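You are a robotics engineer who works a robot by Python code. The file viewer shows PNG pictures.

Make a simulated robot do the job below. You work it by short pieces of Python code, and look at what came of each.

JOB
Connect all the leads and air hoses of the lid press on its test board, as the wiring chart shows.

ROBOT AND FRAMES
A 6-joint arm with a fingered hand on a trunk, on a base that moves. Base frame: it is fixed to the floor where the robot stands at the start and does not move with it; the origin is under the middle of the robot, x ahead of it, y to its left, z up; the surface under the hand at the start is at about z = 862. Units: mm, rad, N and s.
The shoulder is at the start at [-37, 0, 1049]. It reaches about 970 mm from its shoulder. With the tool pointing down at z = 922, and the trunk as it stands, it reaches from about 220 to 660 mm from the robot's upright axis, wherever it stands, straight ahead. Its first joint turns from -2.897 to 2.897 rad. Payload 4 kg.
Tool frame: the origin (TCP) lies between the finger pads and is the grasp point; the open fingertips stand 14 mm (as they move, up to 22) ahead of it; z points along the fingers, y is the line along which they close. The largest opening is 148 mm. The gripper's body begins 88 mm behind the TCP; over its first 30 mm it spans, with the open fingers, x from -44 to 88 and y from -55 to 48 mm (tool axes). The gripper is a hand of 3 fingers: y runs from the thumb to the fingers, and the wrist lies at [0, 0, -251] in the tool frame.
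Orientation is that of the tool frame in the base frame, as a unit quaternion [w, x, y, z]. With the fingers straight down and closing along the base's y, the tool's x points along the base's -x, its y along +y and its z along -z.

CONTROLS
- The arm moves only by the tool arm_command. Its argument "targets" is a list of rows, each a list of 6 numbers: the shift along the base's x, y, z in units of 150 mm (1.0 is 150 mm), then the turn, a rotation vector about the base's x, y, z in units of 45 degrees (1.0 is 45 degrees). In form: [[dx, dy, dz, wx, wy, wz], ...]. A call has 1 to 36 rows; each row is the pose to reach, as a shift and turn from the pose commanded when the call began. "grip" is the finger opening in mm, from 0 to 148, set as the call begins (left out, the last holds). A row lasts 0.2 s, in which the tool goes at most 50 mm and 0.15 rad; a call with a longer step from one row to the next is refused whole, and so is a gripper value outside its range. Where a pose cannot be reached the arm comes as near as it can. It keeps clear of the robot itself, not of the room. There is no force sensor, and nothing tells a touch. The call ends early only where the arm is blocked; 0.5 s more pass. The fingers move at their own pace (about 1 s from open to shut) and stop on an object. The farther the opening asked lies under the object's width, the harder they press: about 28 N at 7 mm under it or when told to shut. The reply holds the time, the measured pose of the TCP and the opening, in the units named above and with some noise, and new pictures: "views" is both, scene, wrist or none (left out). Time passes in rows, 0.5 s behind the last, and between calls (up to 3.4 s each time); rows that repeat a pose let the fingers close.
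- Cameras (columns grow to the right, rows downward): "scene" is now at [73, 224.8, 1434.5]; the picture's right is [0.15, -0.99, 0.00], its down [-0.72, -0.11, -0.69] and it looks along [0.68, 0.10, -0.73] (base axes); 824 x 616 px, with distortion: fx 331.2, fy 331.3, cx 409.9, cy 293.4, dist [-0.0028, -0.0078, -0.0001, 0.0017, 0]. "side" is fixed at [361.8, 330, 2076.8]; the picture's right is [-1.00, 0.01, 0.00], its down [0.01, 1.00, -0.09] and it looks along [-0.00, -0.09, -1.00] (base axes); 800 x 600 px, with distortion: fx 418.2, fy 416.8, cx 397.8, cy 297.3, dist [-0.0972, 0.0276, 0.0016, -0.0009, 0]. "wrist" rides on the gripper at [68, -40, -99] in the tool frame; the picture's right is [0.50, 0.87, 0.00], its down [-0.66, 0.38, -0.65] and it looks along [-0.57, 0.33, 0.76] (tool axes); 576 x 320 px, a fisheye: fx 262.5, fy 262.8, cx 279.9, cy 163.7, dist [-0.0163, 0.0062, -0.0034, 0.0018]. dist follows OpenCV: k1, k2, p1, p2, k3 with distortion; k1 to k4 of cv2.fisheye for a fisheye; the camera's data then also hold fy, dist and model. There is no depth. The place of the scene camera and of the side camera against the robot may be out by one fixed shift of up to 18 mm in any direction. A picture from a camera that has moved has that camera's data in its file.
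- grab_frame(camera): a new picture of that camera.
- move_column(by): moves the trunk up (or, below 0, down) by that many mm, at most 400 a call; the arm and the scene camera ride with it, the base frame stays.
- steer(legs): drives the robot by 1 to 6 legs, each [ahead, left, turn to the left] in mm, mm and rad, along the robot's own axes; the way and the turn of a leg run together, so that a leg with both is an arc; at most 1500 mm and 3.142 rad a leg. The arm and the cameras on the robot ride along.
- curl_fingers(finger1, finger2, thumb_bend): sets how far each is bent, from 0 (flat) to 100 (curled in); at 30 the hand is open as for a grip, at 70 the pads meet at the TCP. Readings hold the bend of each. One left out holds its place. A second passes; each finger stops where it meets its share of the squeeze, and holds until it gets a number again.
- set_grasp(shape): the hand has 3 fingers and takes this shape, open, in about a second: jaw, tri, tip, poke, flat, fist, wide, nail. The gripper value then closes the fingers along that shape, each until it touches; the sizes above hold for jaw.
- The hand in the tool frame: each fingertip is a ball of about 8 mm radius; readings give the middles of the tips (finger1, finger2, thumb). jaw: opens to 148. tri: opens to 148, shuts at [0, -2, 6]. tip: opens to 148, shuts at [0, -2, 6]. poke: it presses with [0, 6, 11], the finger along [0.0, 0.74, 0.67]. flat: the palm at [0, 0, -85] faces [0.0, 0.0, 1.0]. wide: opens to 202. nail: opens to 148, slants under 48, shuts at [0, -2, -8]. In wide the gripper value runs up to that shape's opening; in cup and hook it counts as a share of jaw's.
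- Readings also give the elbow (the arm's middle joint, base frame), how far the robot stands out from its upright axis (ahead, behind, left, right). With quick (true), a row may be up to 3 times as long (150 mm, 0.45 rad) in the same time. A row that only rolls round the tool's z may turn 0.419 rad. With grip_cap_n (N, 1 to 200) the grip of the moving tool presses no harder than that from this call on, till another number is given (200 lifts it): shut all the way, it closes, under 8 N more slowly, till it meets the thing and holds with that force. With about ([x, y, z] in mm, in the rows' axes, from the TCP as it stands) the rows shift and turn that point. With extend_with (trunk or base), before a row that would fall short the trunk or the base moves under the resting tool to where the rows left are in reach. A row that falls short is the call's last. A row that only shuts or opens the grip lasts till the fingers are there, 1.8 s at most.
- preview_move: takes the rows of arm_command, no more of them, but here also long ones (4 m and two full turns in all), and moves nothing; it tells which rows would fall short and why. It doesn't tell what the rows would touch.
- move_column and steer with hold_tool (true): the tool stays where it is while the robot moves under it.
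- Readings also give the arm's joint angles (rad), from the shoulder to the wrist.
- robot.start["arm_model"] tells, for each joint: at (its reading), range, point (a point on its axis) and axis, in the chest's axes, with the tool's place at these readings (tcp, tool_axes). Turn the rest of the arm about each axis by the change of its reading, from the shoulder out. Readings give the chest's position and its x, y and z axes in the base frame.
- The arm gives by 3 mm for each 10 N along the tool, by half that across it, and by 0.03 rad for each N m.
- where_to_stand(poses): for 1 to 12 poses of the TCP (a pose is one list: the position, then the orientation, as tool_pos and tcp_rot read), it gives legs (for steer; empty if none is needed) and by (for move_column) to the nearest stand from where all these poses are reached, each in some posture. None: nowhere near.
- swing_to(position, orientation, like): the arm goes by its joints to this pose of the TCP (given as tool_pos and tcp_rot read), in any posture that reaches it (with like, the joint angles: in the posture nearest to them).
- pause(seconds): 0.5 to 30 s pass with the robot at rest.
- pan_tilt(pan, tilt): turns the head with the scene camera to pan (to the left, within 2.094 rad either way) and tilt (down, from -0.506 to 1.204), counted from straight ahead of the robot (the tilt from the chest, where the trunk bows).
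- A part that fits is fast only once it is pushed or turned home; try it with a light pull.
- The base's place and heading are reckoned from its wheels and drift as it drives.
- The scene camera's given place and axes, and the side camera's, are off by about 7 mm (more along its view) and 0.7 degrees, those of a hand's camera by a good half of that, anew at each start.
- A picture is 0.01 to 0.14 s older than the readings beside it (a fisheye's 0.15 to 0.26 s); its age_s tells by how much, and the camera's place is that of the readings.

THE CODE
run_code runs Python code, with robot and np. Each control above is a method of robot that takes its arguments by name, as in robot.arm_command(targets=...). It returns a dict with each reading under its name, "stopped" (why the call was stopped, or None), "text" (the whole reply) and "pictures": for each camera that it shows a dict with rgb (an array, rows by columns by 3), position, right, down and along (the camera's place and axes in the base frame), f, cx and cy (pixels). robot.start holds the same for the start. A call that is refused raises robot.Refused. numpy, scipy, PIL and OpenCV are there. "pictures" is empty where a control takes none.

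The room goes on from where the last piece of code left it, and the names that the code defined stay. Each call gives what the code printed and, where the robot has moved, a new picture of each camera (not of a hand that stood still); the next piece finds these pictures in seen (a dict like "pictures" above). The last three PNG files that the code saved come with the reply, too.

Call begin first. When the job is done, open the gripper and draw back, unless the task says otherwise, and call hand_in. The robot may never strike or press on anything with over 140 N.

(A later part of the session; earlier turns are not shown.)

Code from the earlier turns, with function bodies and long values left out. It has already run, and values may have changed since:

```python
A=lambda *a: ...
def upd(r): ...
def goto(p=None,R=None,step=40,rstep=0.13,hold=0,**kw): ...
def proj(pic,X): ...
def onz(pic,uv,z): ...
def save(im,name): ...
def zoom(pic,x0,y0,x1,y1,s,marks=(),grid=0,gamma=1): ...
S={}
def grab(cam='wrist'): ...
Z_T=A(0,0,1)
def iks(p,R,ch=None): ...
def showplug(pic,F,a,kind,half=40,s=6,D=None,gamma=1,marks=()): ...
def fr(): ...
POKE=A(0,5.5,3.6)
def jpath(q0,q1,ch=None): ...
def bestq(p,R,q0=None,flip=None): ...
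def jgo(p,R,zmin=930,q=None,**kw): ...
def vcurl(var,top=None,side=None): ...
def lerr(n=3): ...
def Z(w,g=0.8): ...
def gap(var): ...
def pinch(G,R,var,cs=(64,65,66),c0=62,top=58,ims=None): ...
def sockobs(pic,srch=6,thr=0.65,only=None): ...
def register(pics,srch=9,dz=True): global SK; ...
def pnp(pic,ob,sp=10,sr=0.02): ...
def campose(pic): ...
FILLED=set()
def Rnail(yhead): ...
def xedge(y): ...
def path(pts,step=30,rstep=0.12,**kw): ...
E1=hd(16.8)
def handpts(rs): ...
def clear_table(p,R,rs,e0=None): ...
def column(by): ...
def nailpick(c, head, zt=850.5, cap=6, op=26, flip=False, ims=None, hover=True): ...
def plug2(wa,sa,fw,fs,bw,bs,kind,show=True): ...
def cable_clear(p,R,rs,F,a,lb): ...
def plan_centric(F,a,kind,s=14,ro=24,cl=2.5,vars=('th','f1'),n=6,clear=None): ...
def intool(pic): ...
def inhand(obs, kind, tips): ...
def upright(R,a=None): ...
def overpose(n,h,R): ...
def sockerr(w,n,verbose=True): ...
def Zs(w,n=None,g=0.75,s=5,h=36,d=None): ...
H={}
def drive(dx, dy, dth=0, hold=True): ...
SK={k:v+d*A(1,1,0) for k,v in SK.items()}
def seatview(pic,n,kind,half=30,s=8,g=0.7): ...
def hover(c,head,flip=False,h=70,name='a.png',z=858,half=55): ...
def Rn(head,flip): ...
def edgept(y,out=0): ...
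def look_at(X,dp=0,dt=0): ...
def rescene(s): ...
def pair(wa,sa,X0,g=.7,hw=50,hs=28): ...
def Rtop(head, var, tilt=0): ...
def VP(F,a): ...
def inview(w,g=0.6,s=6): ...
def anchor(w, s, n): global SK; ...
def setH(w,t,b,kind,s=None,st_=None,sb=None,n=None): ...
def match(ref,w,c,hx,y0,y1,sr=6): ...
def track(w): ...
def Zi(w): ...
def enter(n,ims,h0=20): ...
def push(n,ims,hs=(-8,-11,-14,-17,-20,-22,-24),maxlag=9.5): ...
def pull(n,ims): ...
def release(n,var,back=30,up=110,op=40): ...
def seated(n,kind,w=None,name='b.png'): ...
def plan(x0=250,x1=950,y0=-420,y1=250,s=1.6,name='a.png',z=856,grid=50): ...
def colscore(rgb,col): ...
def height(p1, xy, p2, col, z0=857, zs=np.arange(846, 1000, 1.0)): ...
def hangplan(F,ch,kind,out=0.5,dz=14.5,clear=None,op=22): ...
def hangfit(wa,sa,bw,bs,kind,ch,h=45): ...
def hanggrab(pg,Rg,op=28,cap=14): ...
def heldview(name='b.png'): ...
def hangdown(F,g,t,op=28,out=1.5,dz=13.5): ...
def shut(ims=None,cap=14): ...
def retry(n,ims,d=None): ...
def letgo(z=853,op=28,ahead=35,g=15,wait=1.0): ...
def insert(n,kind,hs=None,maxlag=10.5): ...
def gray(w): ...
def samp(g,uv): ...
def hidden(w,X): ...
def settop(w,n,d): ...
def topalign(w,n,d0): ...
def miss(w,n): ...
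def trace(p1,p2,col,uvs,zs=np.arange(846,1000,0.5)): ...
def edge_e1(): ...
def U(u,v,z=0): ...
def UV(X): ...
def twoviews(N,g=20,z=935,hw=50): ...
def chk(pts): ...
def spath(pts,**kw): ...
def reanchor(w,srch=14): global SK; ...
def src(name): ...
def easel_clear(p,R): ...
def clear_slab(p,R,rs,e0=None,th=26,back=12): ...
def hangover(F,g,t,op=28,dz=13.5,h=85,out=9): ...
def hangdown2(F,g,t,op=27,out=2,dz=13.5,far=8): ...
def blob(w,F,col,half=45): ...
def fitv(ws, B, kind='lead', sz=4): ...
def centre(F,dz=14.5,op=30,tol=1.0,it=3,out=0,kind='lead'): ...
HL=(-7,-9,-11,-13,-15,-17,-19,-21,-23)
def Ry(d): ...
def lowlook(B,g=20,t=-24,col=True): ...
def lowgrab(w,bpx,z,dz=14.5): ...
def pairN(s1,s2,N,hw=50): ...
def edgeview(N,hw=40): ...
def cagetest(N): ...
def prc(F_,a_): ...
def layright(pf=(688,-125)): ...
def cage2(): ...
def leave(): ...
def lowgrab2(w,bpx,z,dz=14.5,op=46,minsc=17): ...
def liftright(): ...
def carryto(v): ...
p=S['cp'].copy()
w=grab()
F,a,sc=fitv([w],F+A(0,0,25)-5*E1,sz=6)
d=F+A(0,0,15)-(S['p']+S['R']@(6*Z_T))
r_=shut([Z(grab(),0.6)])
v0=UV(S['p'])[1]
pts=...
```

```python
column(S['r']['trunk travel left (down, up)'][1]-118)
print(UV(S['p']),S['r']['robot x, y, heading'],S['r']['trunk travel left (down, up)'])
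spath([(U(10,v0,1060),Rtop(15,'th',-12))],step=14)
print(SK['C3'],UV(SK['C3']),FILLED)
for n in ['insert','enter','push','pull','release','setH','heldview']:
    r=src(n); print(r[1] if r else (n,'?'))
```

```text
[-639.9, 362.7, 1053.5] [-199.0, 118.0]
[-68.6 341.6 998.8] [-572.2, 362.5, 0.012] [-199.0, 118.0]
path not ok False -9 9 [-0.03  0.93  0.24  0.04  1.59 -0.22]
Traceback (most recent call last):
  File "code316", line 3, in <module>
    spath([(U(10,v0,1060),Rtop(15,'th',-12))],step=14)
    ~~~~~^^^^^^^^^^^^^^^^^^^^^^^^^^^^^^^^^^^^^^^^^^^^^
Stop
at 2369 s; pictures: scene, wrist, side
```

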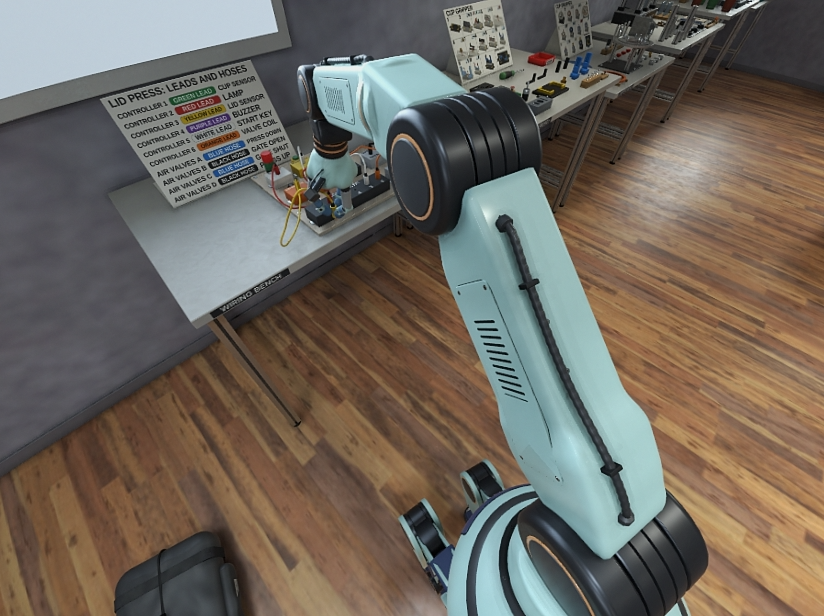

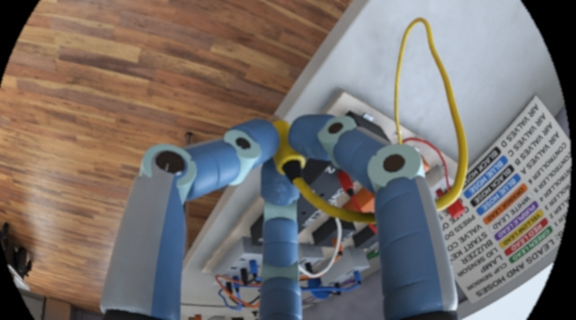

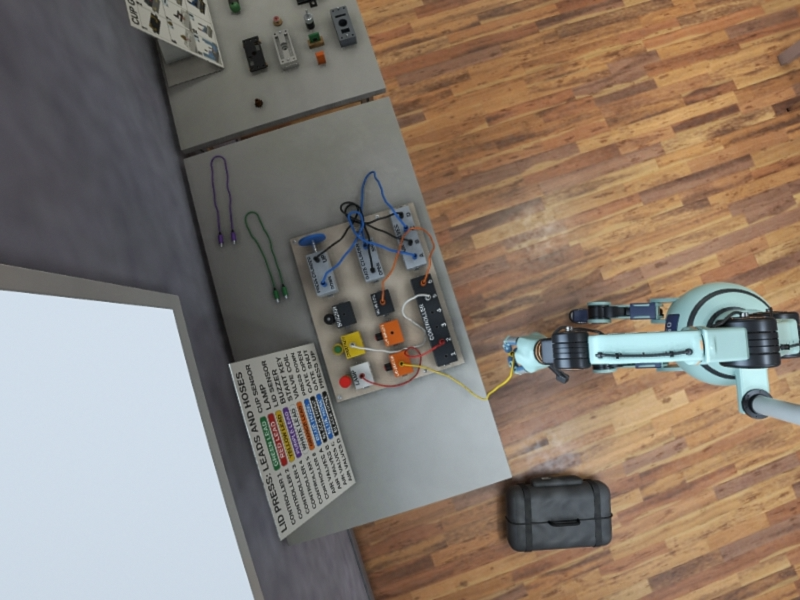

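```python
drive(200,-30,hold=True); print(UV(S['p']),S['r']['robot x, y, heading'])
spath([(U(0,v0,1040),Rtop(15,'th',-12))],step=14)
print(SK['C3'],UV(SK['C3']),FILLED)
for n in ['insert','enter','push','pull','release','setH','heldview','Rtop','sockerr','sockobs']:
    r=src(n); print(r[1] if r else (n,'?'))
```

```text
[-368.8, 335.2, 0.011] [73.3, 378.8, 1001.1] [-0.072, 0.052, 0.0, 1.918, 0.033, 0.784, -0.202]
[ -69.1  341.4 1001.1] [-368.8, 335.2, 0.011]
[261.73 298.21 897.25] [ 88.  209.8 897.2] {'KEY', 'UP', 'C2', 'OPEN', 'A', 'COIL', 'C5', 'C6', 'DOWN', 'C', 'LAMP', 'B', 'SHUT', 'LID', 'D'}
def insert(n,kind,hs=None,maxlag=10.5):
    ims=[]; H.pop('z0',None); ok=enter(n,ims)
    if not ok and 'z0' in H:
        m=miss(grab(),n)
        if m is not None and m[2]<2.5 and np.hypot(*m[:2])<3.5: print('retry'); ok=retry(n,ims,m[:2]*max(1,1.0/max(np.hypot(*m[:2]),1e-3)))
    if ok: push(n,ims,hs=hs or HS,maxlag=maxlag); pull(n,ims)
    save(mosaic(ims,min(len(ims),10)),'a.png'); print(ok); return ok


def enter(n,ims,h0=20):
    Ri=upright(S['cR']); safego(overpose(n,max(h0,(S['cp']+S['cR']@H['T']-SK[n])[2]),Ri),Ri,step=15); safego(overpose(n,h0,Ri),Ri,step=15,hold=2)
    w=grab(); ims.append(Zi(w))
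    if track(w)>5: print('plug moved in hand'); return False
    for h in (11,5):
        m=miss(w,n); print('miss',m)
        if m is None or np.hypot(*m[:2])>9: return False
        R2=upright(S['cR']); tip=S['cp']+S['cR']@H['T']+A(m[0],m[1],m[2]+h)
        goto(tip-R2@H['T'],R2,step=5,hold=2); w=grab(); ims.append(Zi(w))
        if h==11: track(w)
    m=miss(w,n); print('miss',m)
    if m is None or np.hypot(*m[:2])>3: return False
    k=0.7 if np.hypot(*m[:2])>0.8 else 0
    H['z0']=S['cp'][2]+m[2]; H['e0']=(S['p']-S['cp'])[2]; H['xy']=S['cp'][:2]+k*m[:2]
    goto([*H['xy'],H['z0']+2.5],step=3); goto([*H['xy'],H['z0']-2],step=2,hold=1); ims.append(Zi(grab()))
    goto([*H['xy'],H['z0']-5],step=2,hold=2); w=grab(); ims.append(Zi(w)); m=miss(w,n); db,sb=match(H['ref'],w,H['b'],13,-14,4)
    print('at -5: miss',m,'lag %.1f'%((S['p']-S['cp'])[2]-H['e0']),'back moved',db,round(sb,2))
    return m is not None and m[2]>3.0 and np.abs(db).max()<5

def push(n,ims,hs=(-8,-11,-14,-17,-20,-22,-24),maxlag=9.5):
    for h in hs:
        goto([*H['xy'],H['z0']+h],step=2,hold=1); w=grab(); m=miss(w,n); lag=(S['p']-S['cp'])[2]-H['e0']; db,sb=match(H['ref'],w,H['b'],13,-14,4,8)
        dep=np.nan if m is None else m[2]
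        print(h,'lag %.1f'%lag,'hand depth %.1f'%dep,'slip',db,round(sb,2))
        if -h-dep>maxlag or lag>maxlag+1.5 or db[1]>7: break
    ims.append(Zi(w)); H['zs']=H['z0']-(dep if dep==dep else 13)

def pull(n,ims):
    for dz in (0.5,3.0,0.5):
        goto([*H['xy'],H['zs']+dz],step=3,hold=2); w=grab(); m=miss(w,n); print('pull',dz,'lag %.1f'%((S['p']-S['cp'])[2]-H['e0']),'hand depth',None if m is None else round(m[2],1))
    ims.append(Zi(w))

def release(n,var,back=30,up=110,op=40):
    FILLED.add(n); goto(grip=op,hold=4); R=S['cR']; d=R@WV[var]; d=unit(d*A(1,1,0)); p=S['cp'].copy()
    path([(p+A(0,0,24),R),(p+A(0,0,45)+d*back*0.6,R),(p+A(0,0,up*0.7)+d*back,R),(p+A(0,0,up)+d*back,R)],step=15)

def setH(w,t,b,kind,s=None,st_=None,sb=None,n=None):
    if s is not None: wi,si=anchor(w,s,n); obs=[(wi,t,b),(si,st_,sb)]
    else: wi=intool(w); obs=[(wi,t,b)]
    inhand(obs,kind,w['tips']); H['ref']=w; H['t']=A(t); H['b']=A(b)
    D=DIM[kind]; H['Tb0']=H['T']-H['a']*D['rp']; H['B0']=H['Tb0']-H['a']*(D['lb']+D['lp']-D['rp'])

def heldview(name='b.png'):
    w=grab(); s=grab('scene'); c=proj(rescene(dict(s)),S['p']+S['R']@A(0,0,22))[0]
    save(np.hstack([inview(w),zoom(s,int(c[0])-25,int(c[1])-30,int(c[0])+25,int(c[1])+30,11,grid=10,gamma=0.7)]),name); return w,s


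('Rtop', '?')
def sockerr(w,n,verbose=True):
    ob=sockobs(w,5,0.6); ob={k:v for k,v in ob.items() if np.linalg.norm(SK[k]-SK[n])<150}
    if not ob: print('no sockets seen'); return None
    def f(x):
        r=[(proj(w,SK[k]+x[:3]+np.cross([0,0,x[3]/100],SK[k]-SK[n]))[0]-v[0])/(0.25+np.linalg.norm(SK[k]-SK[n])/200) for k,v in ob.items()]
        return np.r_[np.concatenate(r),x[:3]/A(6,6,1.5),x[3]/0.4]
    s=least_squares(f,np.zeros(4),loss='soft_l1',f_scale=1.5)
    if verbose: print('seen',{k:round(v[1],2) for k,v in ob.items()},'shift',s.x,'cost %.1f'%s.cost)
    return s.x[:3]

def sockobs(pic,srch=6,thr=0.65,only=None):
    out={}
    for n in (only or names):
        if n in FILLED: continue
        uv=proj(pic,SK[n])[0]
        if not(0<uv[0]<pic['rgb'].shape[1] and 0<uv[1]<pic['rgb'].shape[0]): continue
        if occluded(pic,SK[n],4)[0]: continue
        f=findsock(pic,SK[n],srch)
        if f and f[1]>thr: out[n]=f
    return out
at 2376 s; pictures: scene, wrist, side
```

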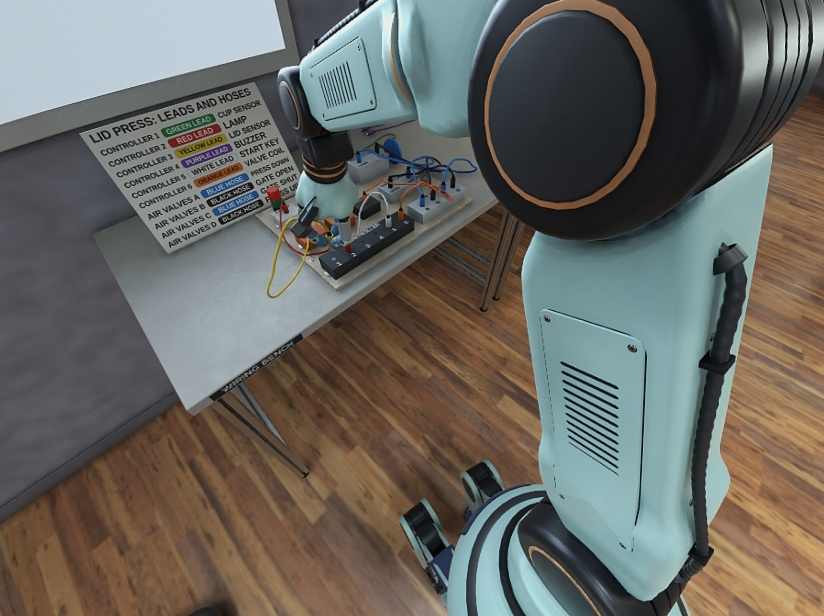

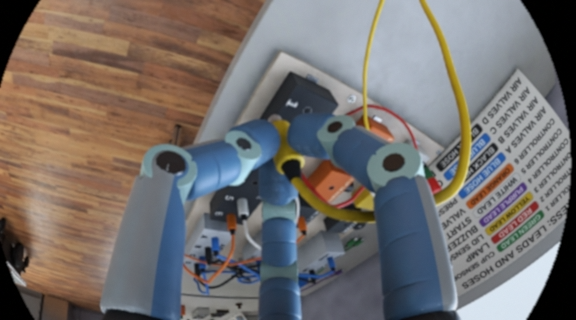

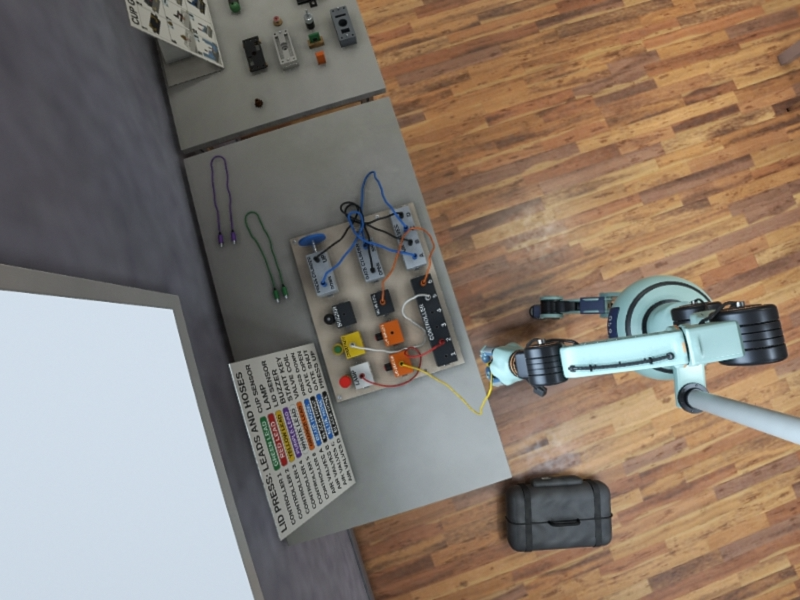

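```python
b=S['r']['robot x, y, heading']; drive(-260-b[0],300-b[1],hold=True)
spath([(U(30,330,1050),Rtop(50,'th',-12)),(U(50,300,1050),Rtop(90,'th',-12))],step=12)
b=S['r']['robot x, y, heading']; drive(-188-b[0],262-b[1],hold=True)
n='C3'
spath([(U(70,260,1040),Rtop(120,'th',-14)),(SK[n]+A(0,0,110),Rtop(140,'th',-16))],step=12); goto(hold=3); fr()
w,s=heldview('a.png'); print(S['r']['joint angles'])
```

```text
[-264.1, 299.4, 0.009] [135.2, 399.7, 1039.3] [-0.243, -0.073, 0.0, 1.969, -0.052, 0.862, 0.014]
[-185.6, 264.4, 0.008] [199.8, 374.0, 1049.4] [-0.148, -0.003, 0.0, 1.847, 0.206, 1.096, -1.508]
r [13.1  12.33  8.8 ] z [5.9 4.3 5.3] bend [67.0, 68.0, 68.0] world z [1003.06 1004.34  999.49]
[0.021, 0.316, 0.0, 1.508, 0.178, 1.36, -2.517]
at 2388 s; pictures: scene, wrist, side, a.png
```

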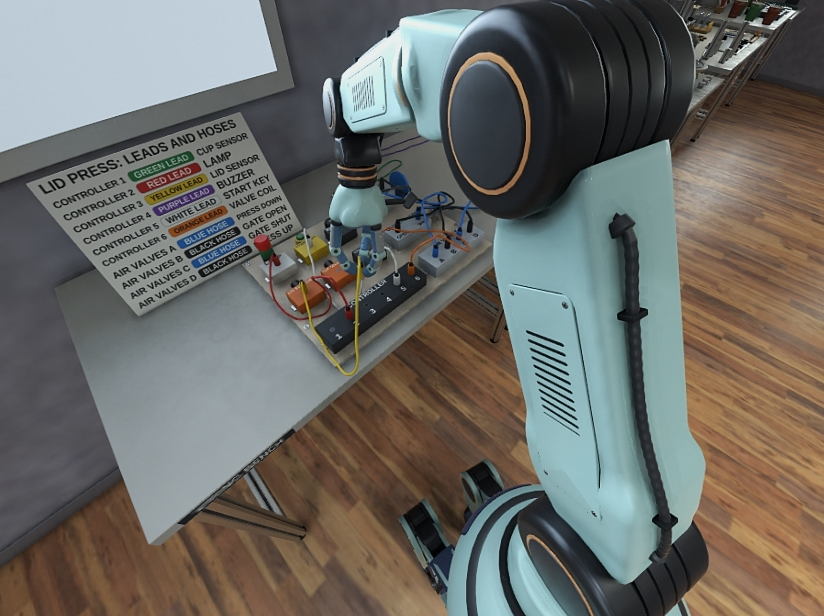

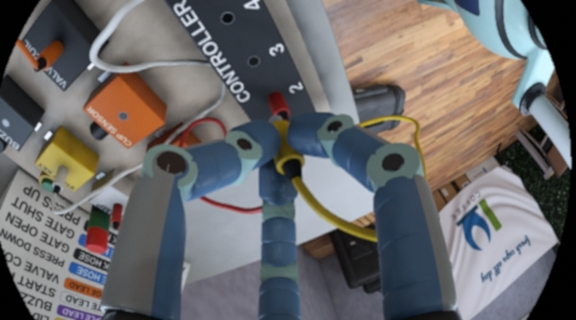

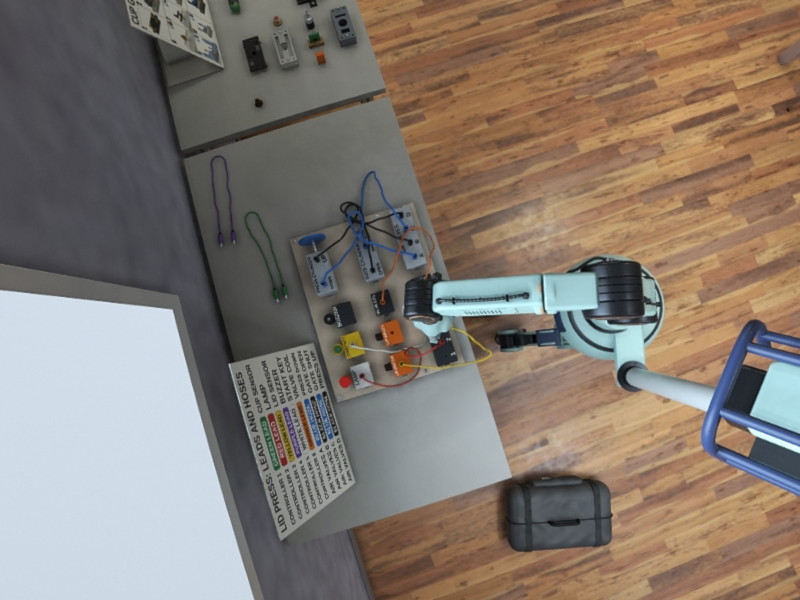

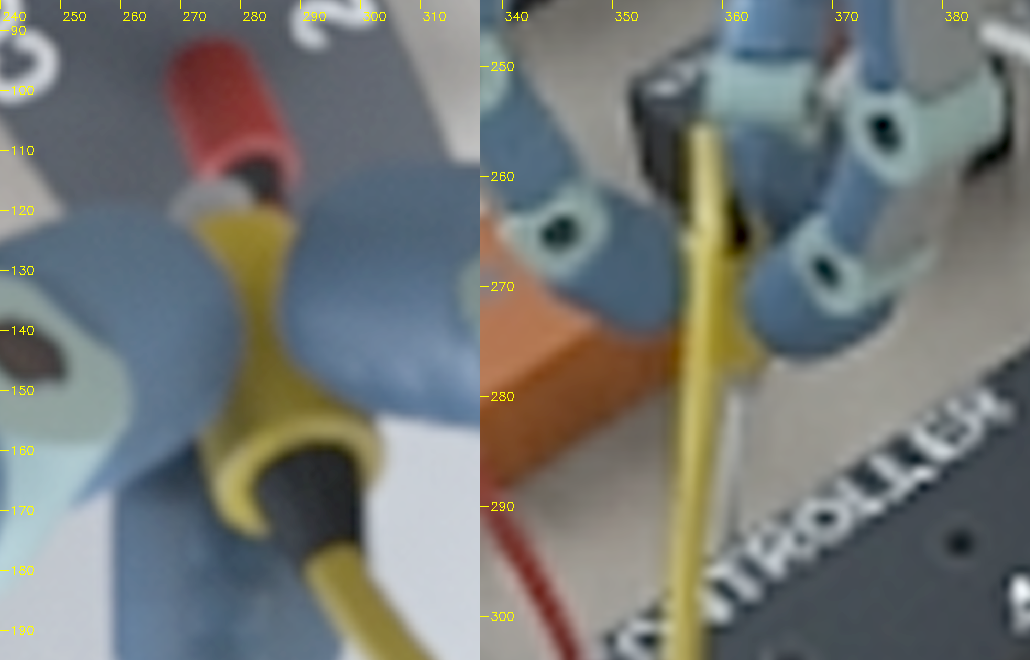

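```python
reanchor(w); H.pop('top',None); H.pop('d',None)
setH(w,(275.2,121.7),(288.7,164.5),'lead'); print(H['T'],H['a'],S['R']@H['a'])
sr=rescene(dict(s)); 
P=[w['tp']+w['tR']@x for x in (H['T'],H['Tb0'],H['T']-12*H['a'],H['B0'])]
print(proj(sr,A(P))); print(proj(sr,A([w['tp']+w['tR']@t for t in A(w['tips'])])))
print({k:proj(sr,SK[k])[0] for k in ('C1','C3','C4','CUP')})
print(src('inhand')[1]); print(src('anchor')[1])
save(zoom(s,330,240,410,320,12,grid=10,gamma=0.8),'a.png')
```

```text
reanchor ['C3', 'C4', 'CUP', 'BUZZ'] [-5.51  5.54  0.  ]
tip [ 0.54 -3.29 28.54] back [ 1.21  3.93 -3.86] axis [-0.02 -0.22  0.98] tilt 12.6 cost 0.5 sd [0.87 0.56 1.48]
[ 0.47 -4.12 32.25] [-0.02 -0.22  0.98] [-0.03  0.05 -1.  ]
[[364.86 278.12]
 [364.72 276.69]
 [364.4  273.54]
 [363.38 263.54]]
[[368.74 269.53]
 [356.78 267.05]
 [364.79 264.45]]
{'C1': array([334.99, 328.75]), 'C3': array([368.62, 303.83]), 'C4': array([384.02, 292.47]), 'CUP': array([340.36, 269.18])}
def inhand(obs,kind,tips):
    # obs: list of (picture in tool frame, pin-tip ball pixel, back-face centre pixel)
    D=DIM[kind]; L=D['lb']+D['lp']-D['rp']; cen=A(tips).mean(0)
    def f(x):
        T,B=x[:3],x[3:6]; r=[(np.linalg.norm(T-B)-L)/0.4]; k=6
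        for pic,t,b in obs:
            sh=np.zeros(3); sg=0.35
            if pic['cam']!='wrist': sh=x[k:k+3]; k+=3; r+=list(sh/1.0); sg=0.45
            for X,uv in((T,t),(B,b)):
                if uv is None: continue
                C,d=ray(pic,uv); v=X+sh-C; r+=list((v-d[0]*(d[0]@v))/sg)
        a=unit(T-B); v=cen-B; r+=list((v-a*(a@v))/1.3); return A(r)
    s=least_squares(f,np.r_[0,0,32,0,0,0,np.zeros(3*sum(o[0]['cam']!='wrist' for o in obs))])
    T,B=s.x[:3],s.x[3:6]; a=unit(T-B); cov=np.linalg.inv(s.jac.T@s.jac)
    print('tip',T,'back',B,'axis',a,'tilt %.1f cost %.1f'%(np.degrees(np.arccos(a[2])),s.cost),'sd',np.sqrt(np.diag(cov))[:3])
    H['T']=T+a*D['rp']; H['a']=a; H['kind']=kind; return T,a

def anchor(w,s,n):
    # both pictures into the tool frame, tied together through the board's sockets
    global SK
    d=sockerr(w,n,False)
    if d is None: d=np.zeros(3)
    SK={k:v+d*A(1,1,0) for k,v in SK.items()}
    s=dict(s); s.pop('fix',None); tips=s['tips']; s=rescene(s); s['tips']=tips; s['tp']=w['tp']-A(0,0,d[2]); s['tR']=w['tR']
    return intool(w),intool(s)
at 2388 s; pictures: a.png
```

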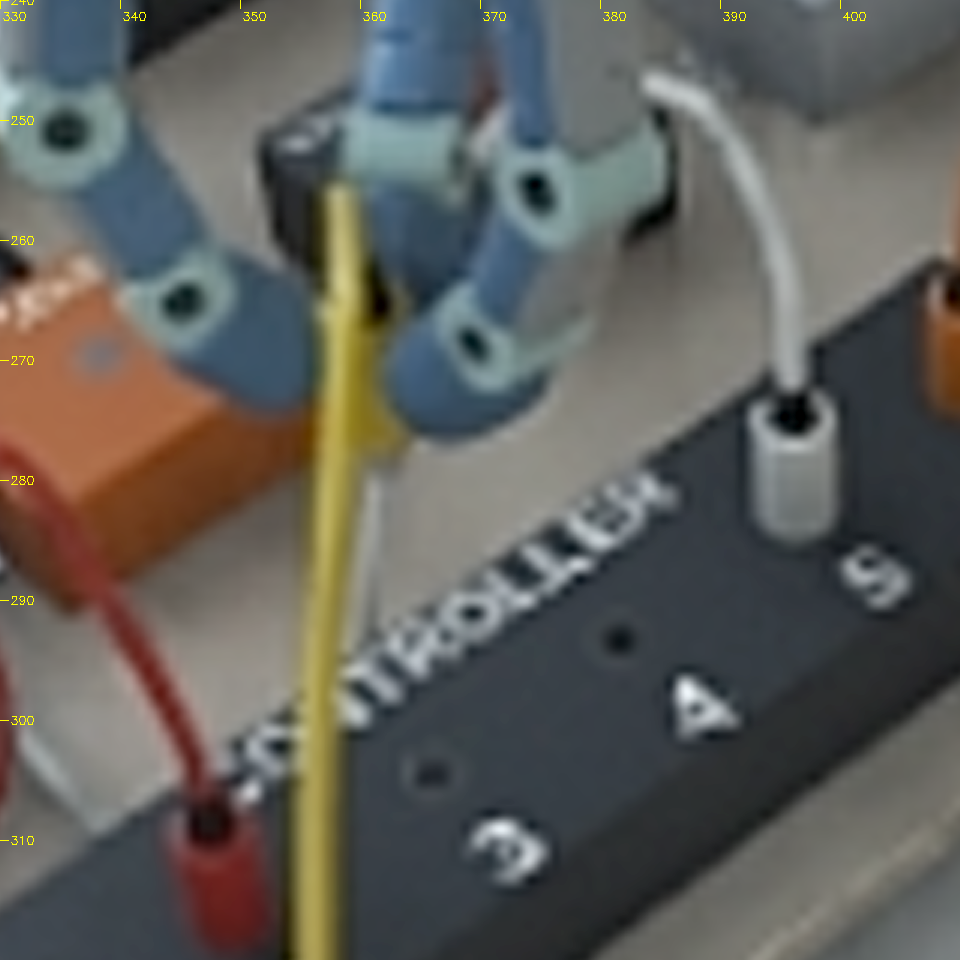

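```python
ok=insert('C3','lead',HL,8.5)
```

```text
track [2.   1.25] 0.79 [0.25 0.25] 0.99
miss [  2.07  -0.62 -19.13]
track [0.25 0.25] 0.73 [0.25 0.25] 0.99
miss [ -0.96  -0.45 -11.99]
miss [-0.44 -0.08 -5.37]
at -5: miss [-0.48 -0.25  4.36] lag -0.7 back moved [0.75 1.5 ] 0.99
-7 lag 0.8 hand depth 4.7 slip [0.75 1.5 ] 0.98
-9 lag 2.6 hand depth 6.0 slip [1. 2.] 0.98
-11 lag 2.2 hand depth 7.3 slip [1.25 2.25] 0.98
-13 lag 2.3 hand depth 9.2 slip [0.75 2.25] 0.98
-15 lag 3.4 hand depth 10.5 slip [1.   2.25] 0.97
-17 lag 5.0 hand depth 11.5 slip [1.  2.5] 0.98
-19 lag 4.5 hand depth 11.9 slip [1.  2.5] 0.97
-21 lag 6.0 hand depth 12.2 slip [1.   2.75] 0.97
pull 0.5 lag -0.2 hand depth 11.1
pull 3.0 lag -2.2 hand depth 10.7
pull 0.5 lag 0.1 hand depth 10.9
True
at 2401 s; pictures: scene, wrist, side, a.png
```

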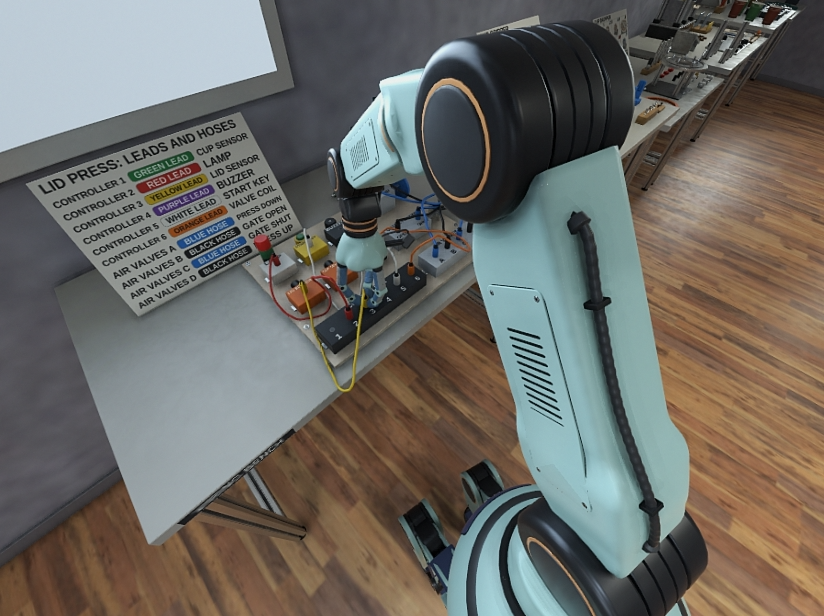

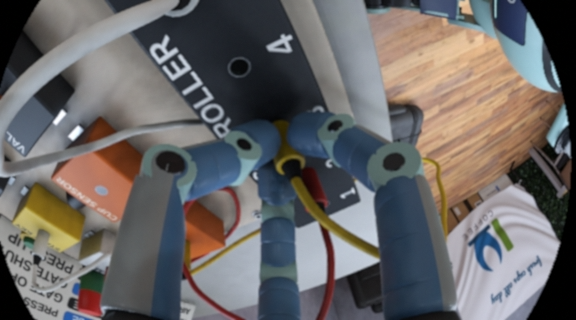

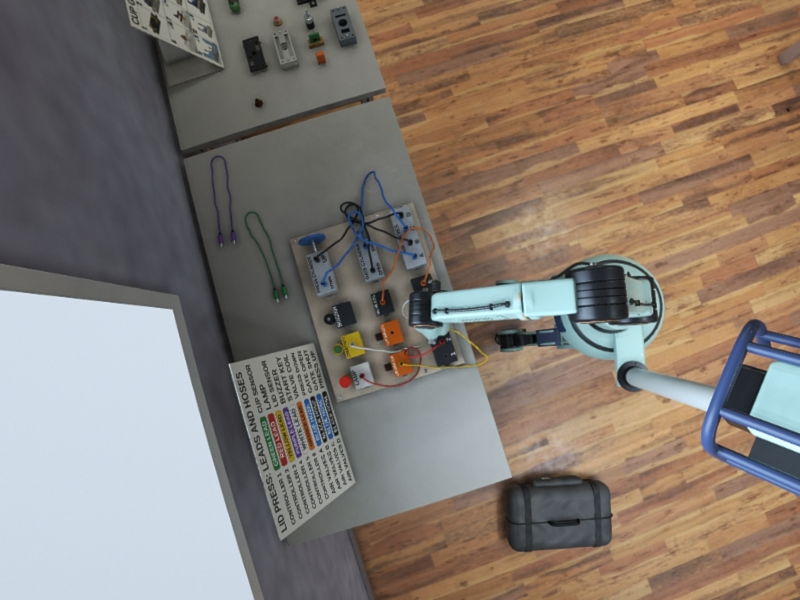

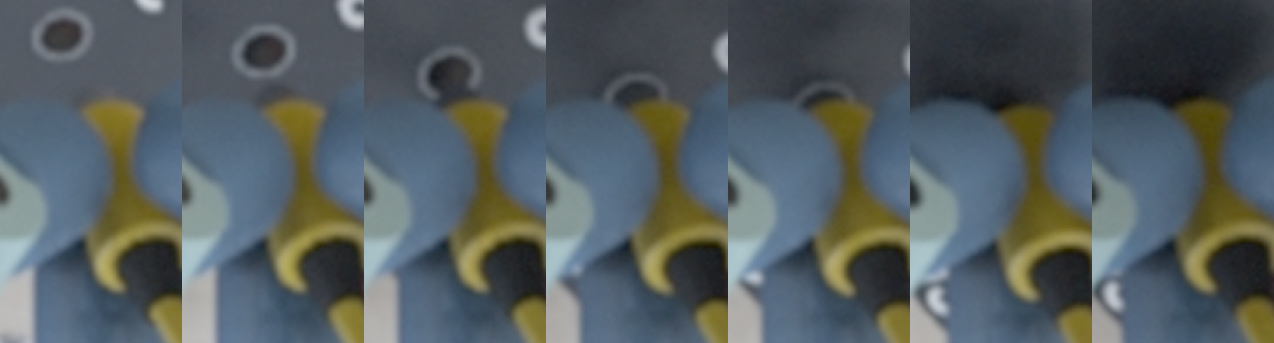

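```python
release('C3','th',back=15,up=75,op=30); goto(hold=3)
print(src('seated')[1]); seated('C3','lead')
s=grab('scene'); save(zoom(s,330,250,430,330,10,grid=20,gamma=0.7),'b.png')
```

```text
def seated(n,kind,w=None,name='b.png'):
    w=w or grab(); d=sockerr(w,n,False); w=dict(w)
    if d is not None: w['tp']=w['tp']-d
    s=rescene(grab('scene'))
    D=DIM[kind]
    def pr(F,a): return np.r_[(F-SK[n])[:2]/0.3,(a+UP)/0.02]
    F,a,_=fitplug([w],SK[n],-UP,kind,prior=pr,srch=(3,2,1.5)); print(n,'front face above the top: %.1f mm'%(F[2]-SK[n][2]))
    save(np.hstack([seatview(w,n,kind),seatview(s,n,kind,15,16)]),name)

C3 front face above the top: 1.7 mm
at 2405 s; pictures: scene, wrist, side, b.png
```

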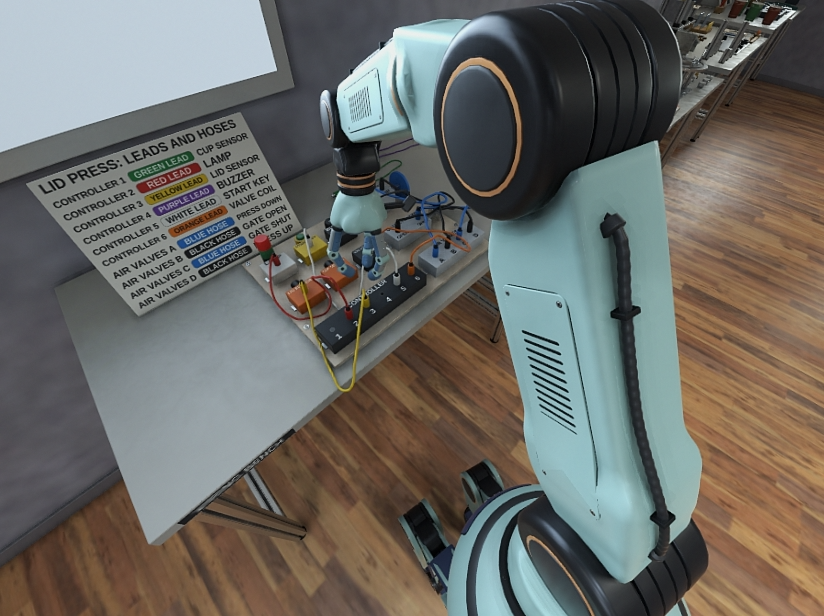

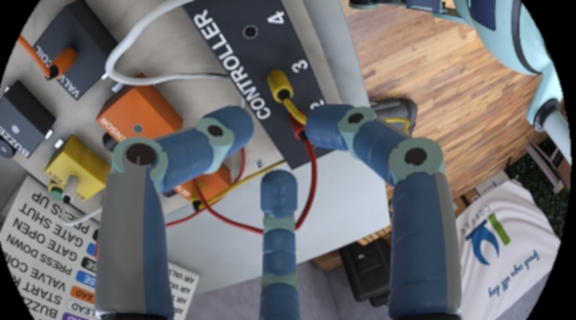

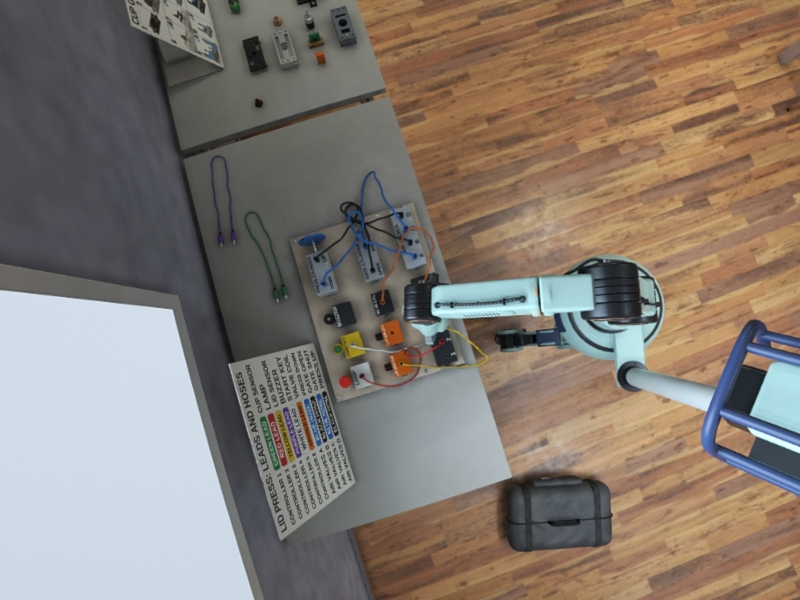

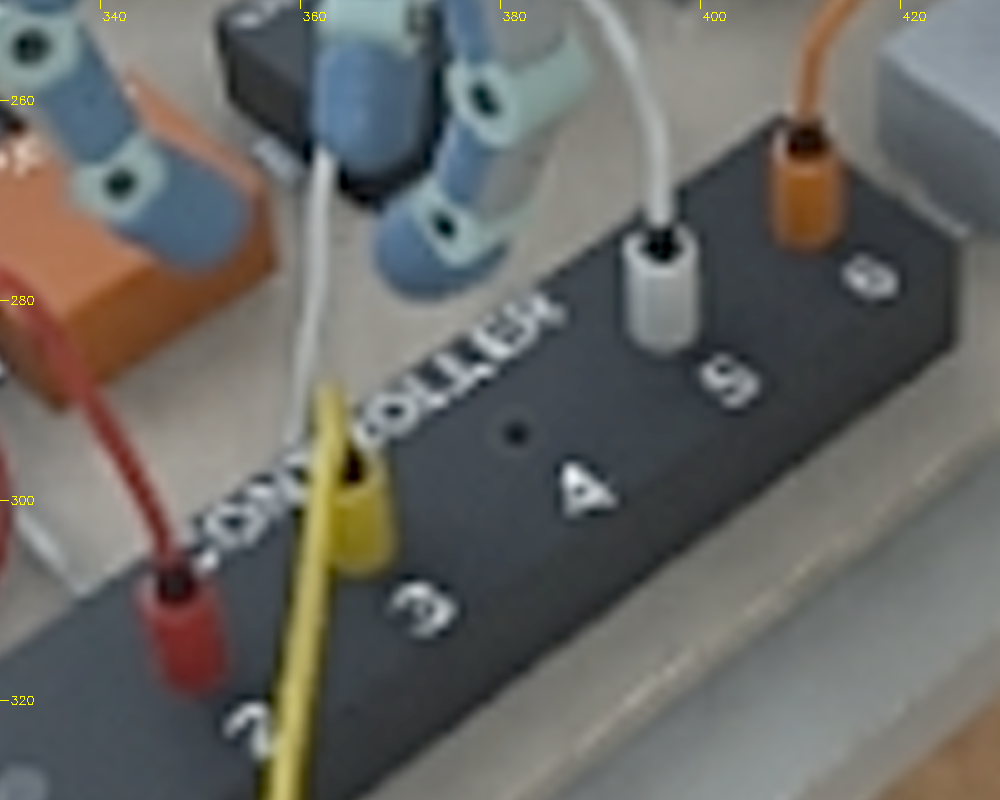

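```python
p=S['cp'].copy()
spath([(p+A(0,0,110),S['cR']),(p+A(0,-20,140),Rtop(80,'th',-8)),(p+A(20,-40,150),Rtop(17,'th',0))],step=25)
b=S['r']['robot x, y, heading']; drive(-100-b[0],-60-b[1],hold=False)
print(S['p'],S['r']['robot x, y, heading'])
for n_ in ['hover','nailpick','Rn','Rpoke','iks','checkpath','drive','survey_pose']:
    r=src(n_); print(r[1] if r else (n_,'?'))
sd=grab('side'); save(zoom(sd,190,140,350,320,5.5,grid=10,gamma=0.8),'b.png')
```

```text
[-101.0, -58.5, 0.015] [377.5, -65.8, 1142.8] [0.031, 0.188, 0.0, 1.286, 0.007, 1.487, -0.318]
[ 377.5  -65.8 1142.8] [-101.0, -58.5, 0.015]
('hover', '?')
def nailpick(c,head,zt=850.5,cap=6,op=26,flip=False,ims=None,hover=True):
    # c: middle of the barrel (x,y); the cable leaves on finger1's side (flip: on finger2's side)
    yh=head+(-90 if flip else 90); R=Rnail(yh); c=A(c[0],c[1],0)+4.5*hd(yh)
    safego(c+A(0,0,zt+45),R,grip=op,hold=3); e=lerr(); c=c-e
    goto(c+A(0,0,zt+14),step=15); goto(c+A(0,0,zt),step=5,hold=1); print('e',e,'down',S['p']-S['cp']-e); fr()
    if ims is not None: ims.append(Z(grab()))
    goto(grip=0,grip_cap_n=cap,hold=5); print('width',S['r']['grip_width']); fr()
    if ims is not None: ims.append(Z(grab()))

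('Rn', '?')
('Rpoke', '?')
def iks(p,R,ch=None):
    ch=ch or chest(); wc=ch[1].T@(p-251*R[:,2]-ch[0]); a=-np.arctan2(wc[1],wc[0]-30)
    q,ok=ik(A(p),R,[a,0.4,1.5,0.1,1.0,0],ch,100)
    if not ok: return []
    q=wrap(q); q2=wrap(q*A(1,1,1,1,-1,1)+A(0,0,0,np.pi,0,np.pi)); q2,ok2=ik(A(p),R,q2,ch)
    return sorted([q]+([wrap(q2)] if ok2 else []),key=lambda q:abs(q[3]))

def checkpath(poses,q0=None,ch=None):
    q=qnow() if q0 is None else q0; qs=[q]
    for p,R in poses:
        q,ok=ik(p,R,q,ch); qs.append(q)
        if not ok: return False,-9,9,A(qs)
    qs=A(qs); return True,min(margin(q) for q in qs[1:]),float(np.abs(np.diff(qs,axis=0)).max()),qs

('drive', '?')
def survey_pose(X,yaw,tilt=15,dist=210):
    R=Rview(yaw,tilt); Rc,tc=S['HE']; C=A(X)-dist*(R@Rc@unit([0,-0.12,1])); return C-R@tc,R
at 2414 s; pictures: scene, wrist, side, b.png
```

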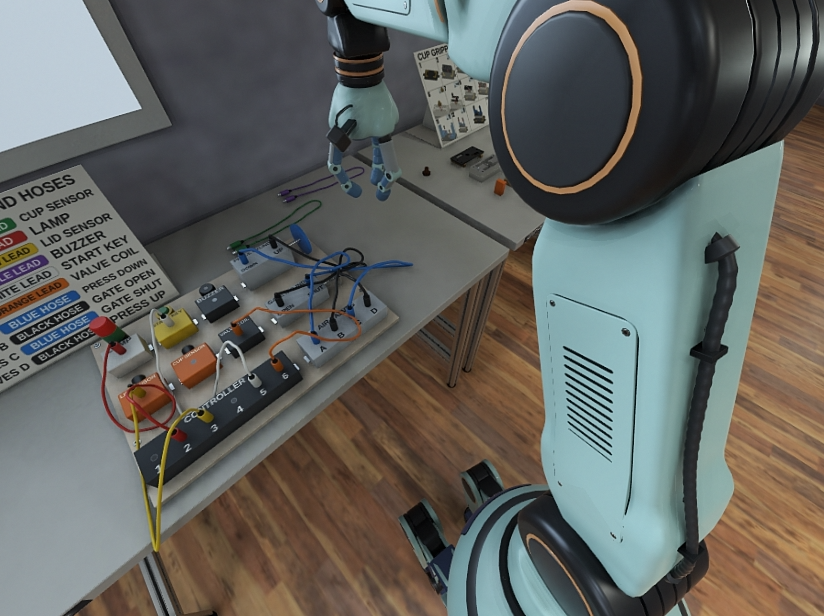

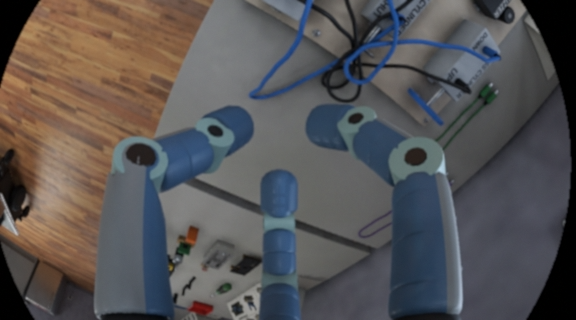

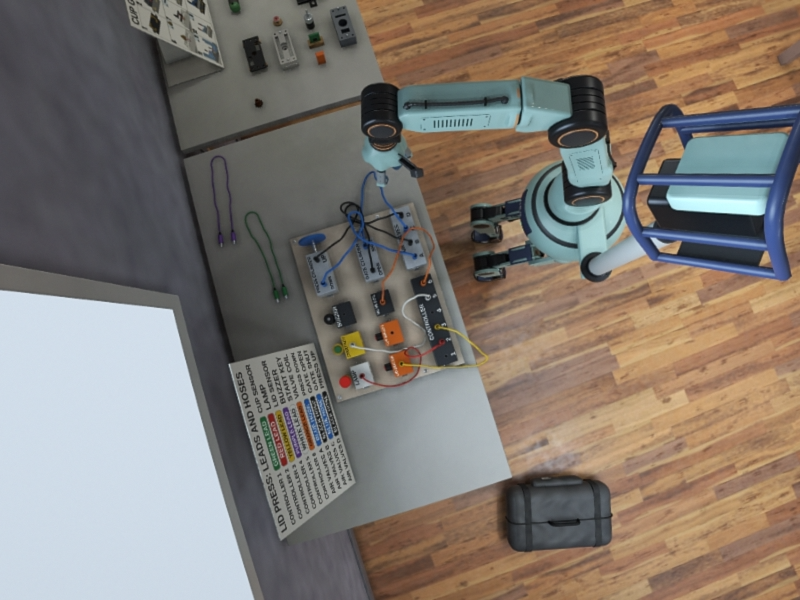

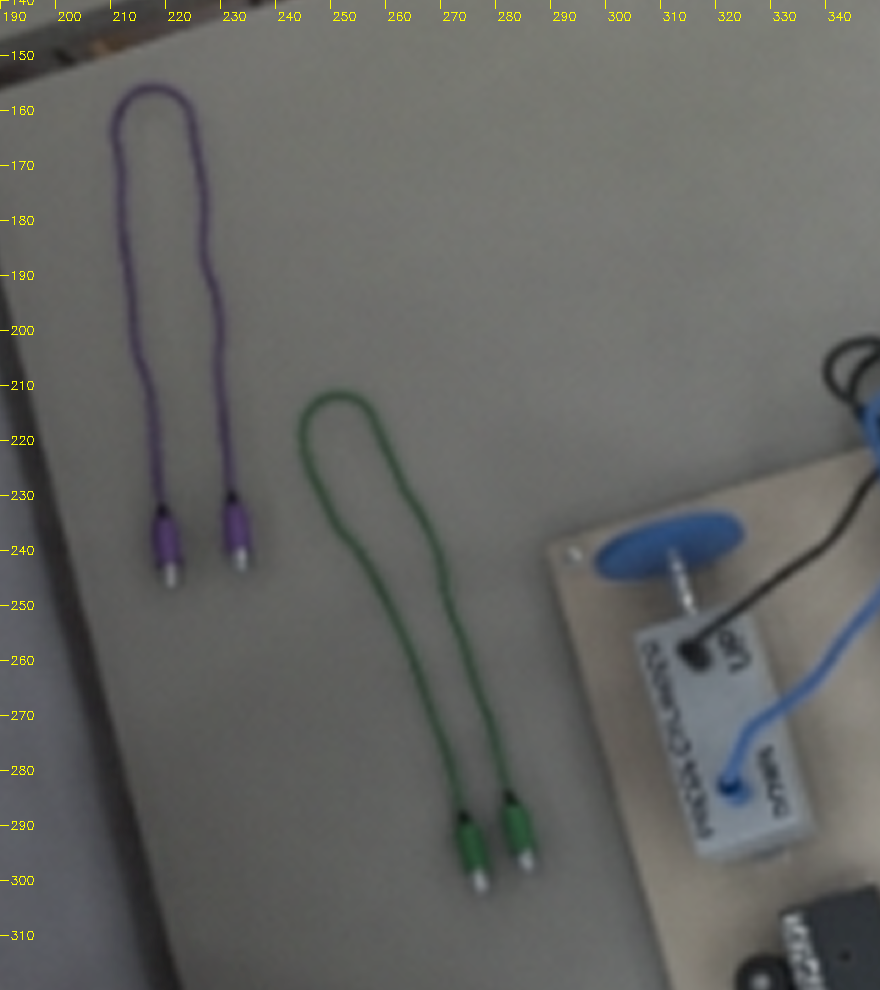

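```python
print(POKE, edge_e1())
print(Rn(17,True), Rnail(107), sep='\n')
print({k:proj(sd,SK[k])[0] for k in ('C1','C4','CUP','BUZZ')})
for uv in [(283,285),(279,270),(275,260),(271,248),(268,237),(262,227),(257,214),(251,212),(232,230),(230,210),(228,190),(226,170),(218,156),(211,170),(219,233)]:
    X=onz(sd,uv,852); print(uv,X.round(0),UV(X))
save(zoom(sd,320,280,480,400,6,grid=10,gamma=0.8),'b.png')
```

```text
[0.  5.5 3.6] 245.07291884225265
[[ 0.96  0.29 -0.  ]
 [ 0.29 -0.96 -0.  ]
 [-0.    0.   -1.  ]]
[[-0.96 -0.29 -0.  ]
 [-0.29  0.96 -0.  ]
 [ 0.    0.   -1.  ]]
{'C1': array([442.9 , 354.41]), 'C4': array([429.99, 310.38]), 'CUP': array([389.61, 329.86]), 'BUZZ': array([342. , 310.5])}
(283, 285) [698. 183. 852.] [476.2 -26.6 852. ]
(279, 270) [711. 138. 852.] [475.6 -73.5 852. ]
(275, 260) [724. 108. 852.] [ 479.  -106.1  852. ]
(271, 248) [737.  71. 852.] [ 480.9 -144.9  852. ]
(268, 237) [747.  37. 852.] [ 480.7 -180.1  852. ]
(262, 227) [766.   6. 852.] [ 490.2 -215.4  852. ]
(257, 214) [783. -34. 852.] [ 494.4 -259.1  852. ]
(251, 212) [802. -41. 852.] [ 510.4 -270.8  852. ]
(232, 230) [858.  14. 852.] [ 580.6 -234.6  852. ]
(230, 210) [867. -48. 852.] [ 570.9 -296.9  852. ]
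(228, 190) [ 876. -112.  852.] [ 561.3 -360.2  852. ]
(226, 170) [ 885. -176.  852.] [ 551.7 -424.5  852. ]
(218, 156) [ 913. -222.  852.] [ 564.9 -476.9  852. ]
(211, 170) [ 933. -177.  852.] [ 596.9 -439.6  852. ]
(219, 233) [898.  23. 852.] [ 621.5 -237.9  852. ]
at 2414 s; pictures: b.png
```

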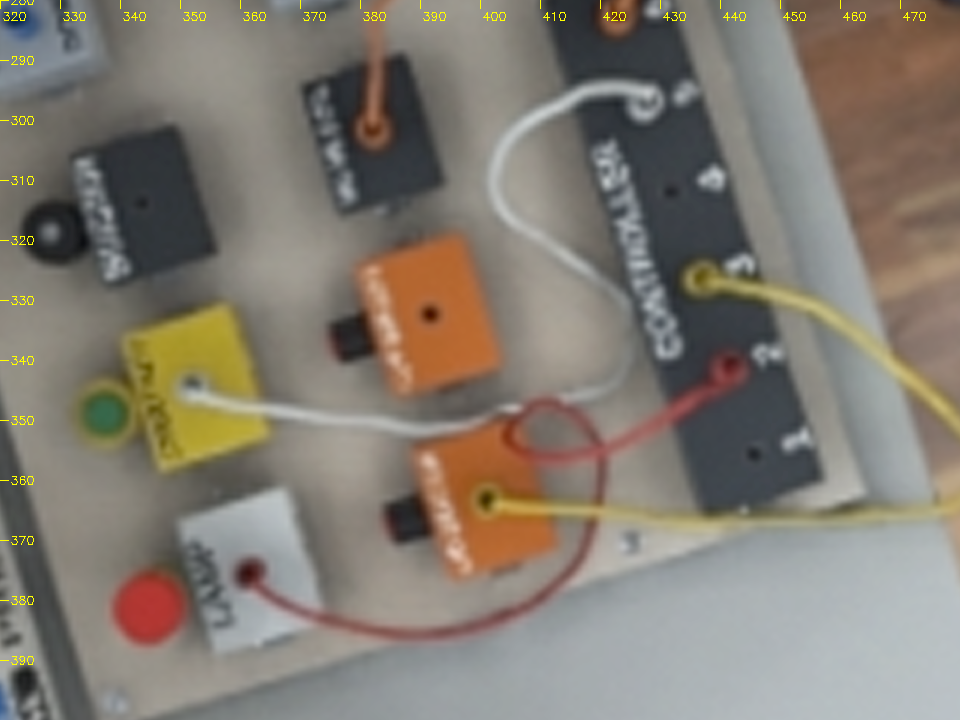

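```python
upd(robot.set_grasp(shape='nail')); goto(grip=22)
b=S['r']['robot x, y, heading']; t=U(-200,-150); drive(t[0]-b[0],t[1]-b[1],hold=False)
b=S['r']['robot x, y, heading']; t=U(-169,-148); drive(t[0]-b[0],t[1]-b[1],hold=False)
b=S['r']['robot x, y, heading']; print(UV(A(b[0],b[1],0)),S['r']['stands out'],S['p'])
c=U(483,-150,848)
for z in (848,900,930):
    print(z,iks(A(c[0],c[1],z)+4.5*E1,Rn(107,True)))
print(S['r']['joint angles'],S['cR'])
```

```text
[81.5, -125.6, 0.014] [562.2, -139.1, 1141.3] [0.031, 0.188, 0.0, 1.286, 0.005, 1.487, -0.318]
[114.2, -123.4, 0.011] [594.7, -131.1, 1141.8] [0.031, 0.188, 0.0, 1.286, 0.005, 1.487, -0.318]
[-171.4 -151.1    0. ] [540.0, 308.0, 357.0, 260.0] [ 594.7 -131.1 1141.8]
848 [array([-0.28,  0.95,  0.77, -0.05,  1.25,  0.  ]), array([-0.28,  0.95,  0.77,  3.09, -1.25, -3.14])]
900 [array([-0.28,  0.91,  0.71, -0.05,  1.35,  0.  ]), array([-0.28,  0.91,  0.71,  3.09, -1.35, -3.14])]
930 [array([-0.28,  0.9 ,  0.65, -0.05,  1.43, -0.  ]), array([-0.28,  0.9 ,  0.65,  3.09, -1.43,  3.14])]
[0.031, 0.188, 0.0, 1.286, 0.005, 1.487, -0.318] [[-0.29  0.96 -0.  ]
 [ 0.96  0.29 -0.  ]
 [-0.   -0.   -1.  ]]
at 2421 s; pictures: scene, wrist, side
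```

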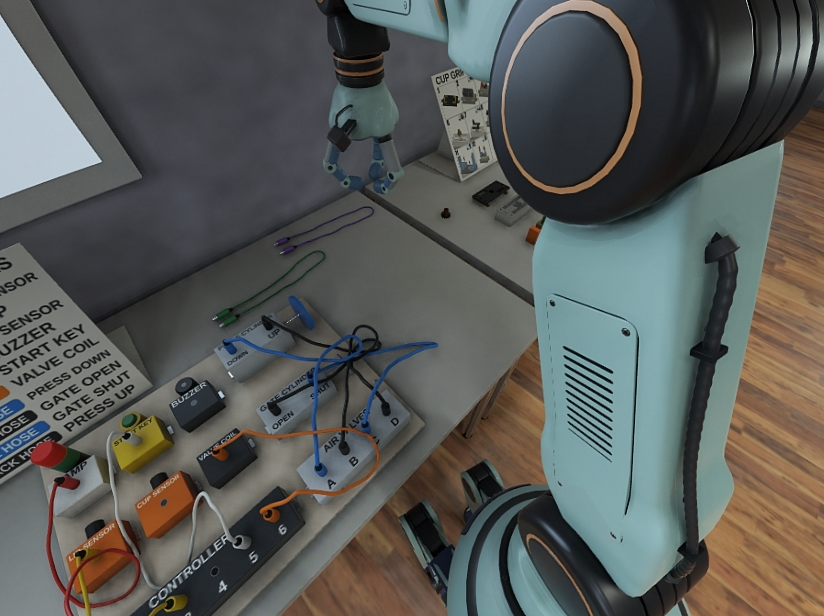

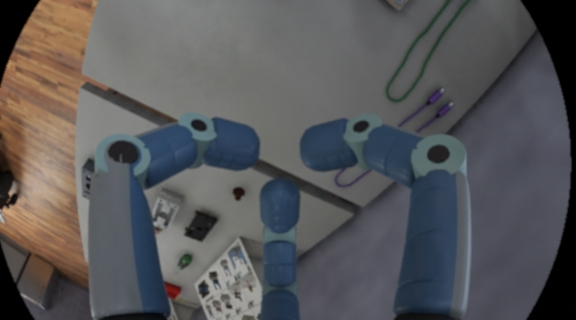

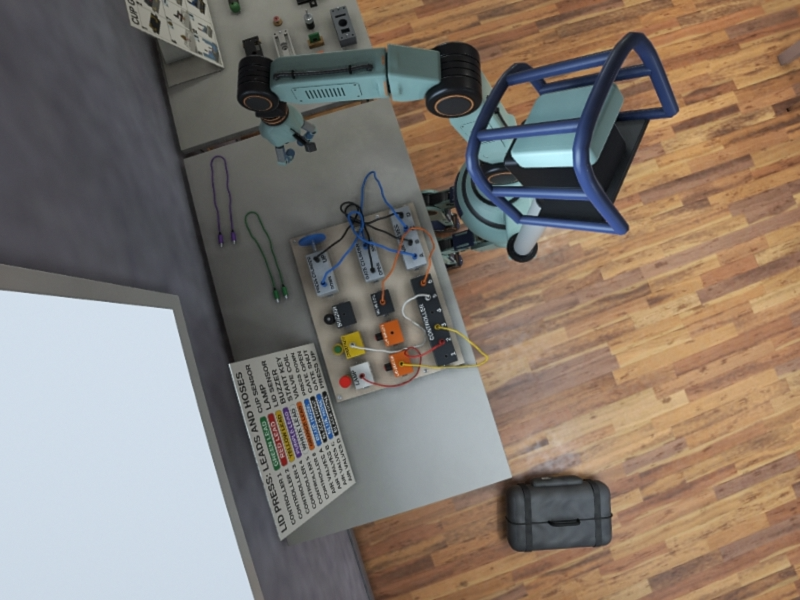

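```python
c=U(483,-150,852.2)
spath([(U(470,-200,1000),Rn(107,True))],step=25)
w=hover(c,107,True,h=50,z=852.2,half=55); print(type(w))
```

```text
<class 'dict'>
at 2424 s; pictures: scene, wrist, side, a.png
```

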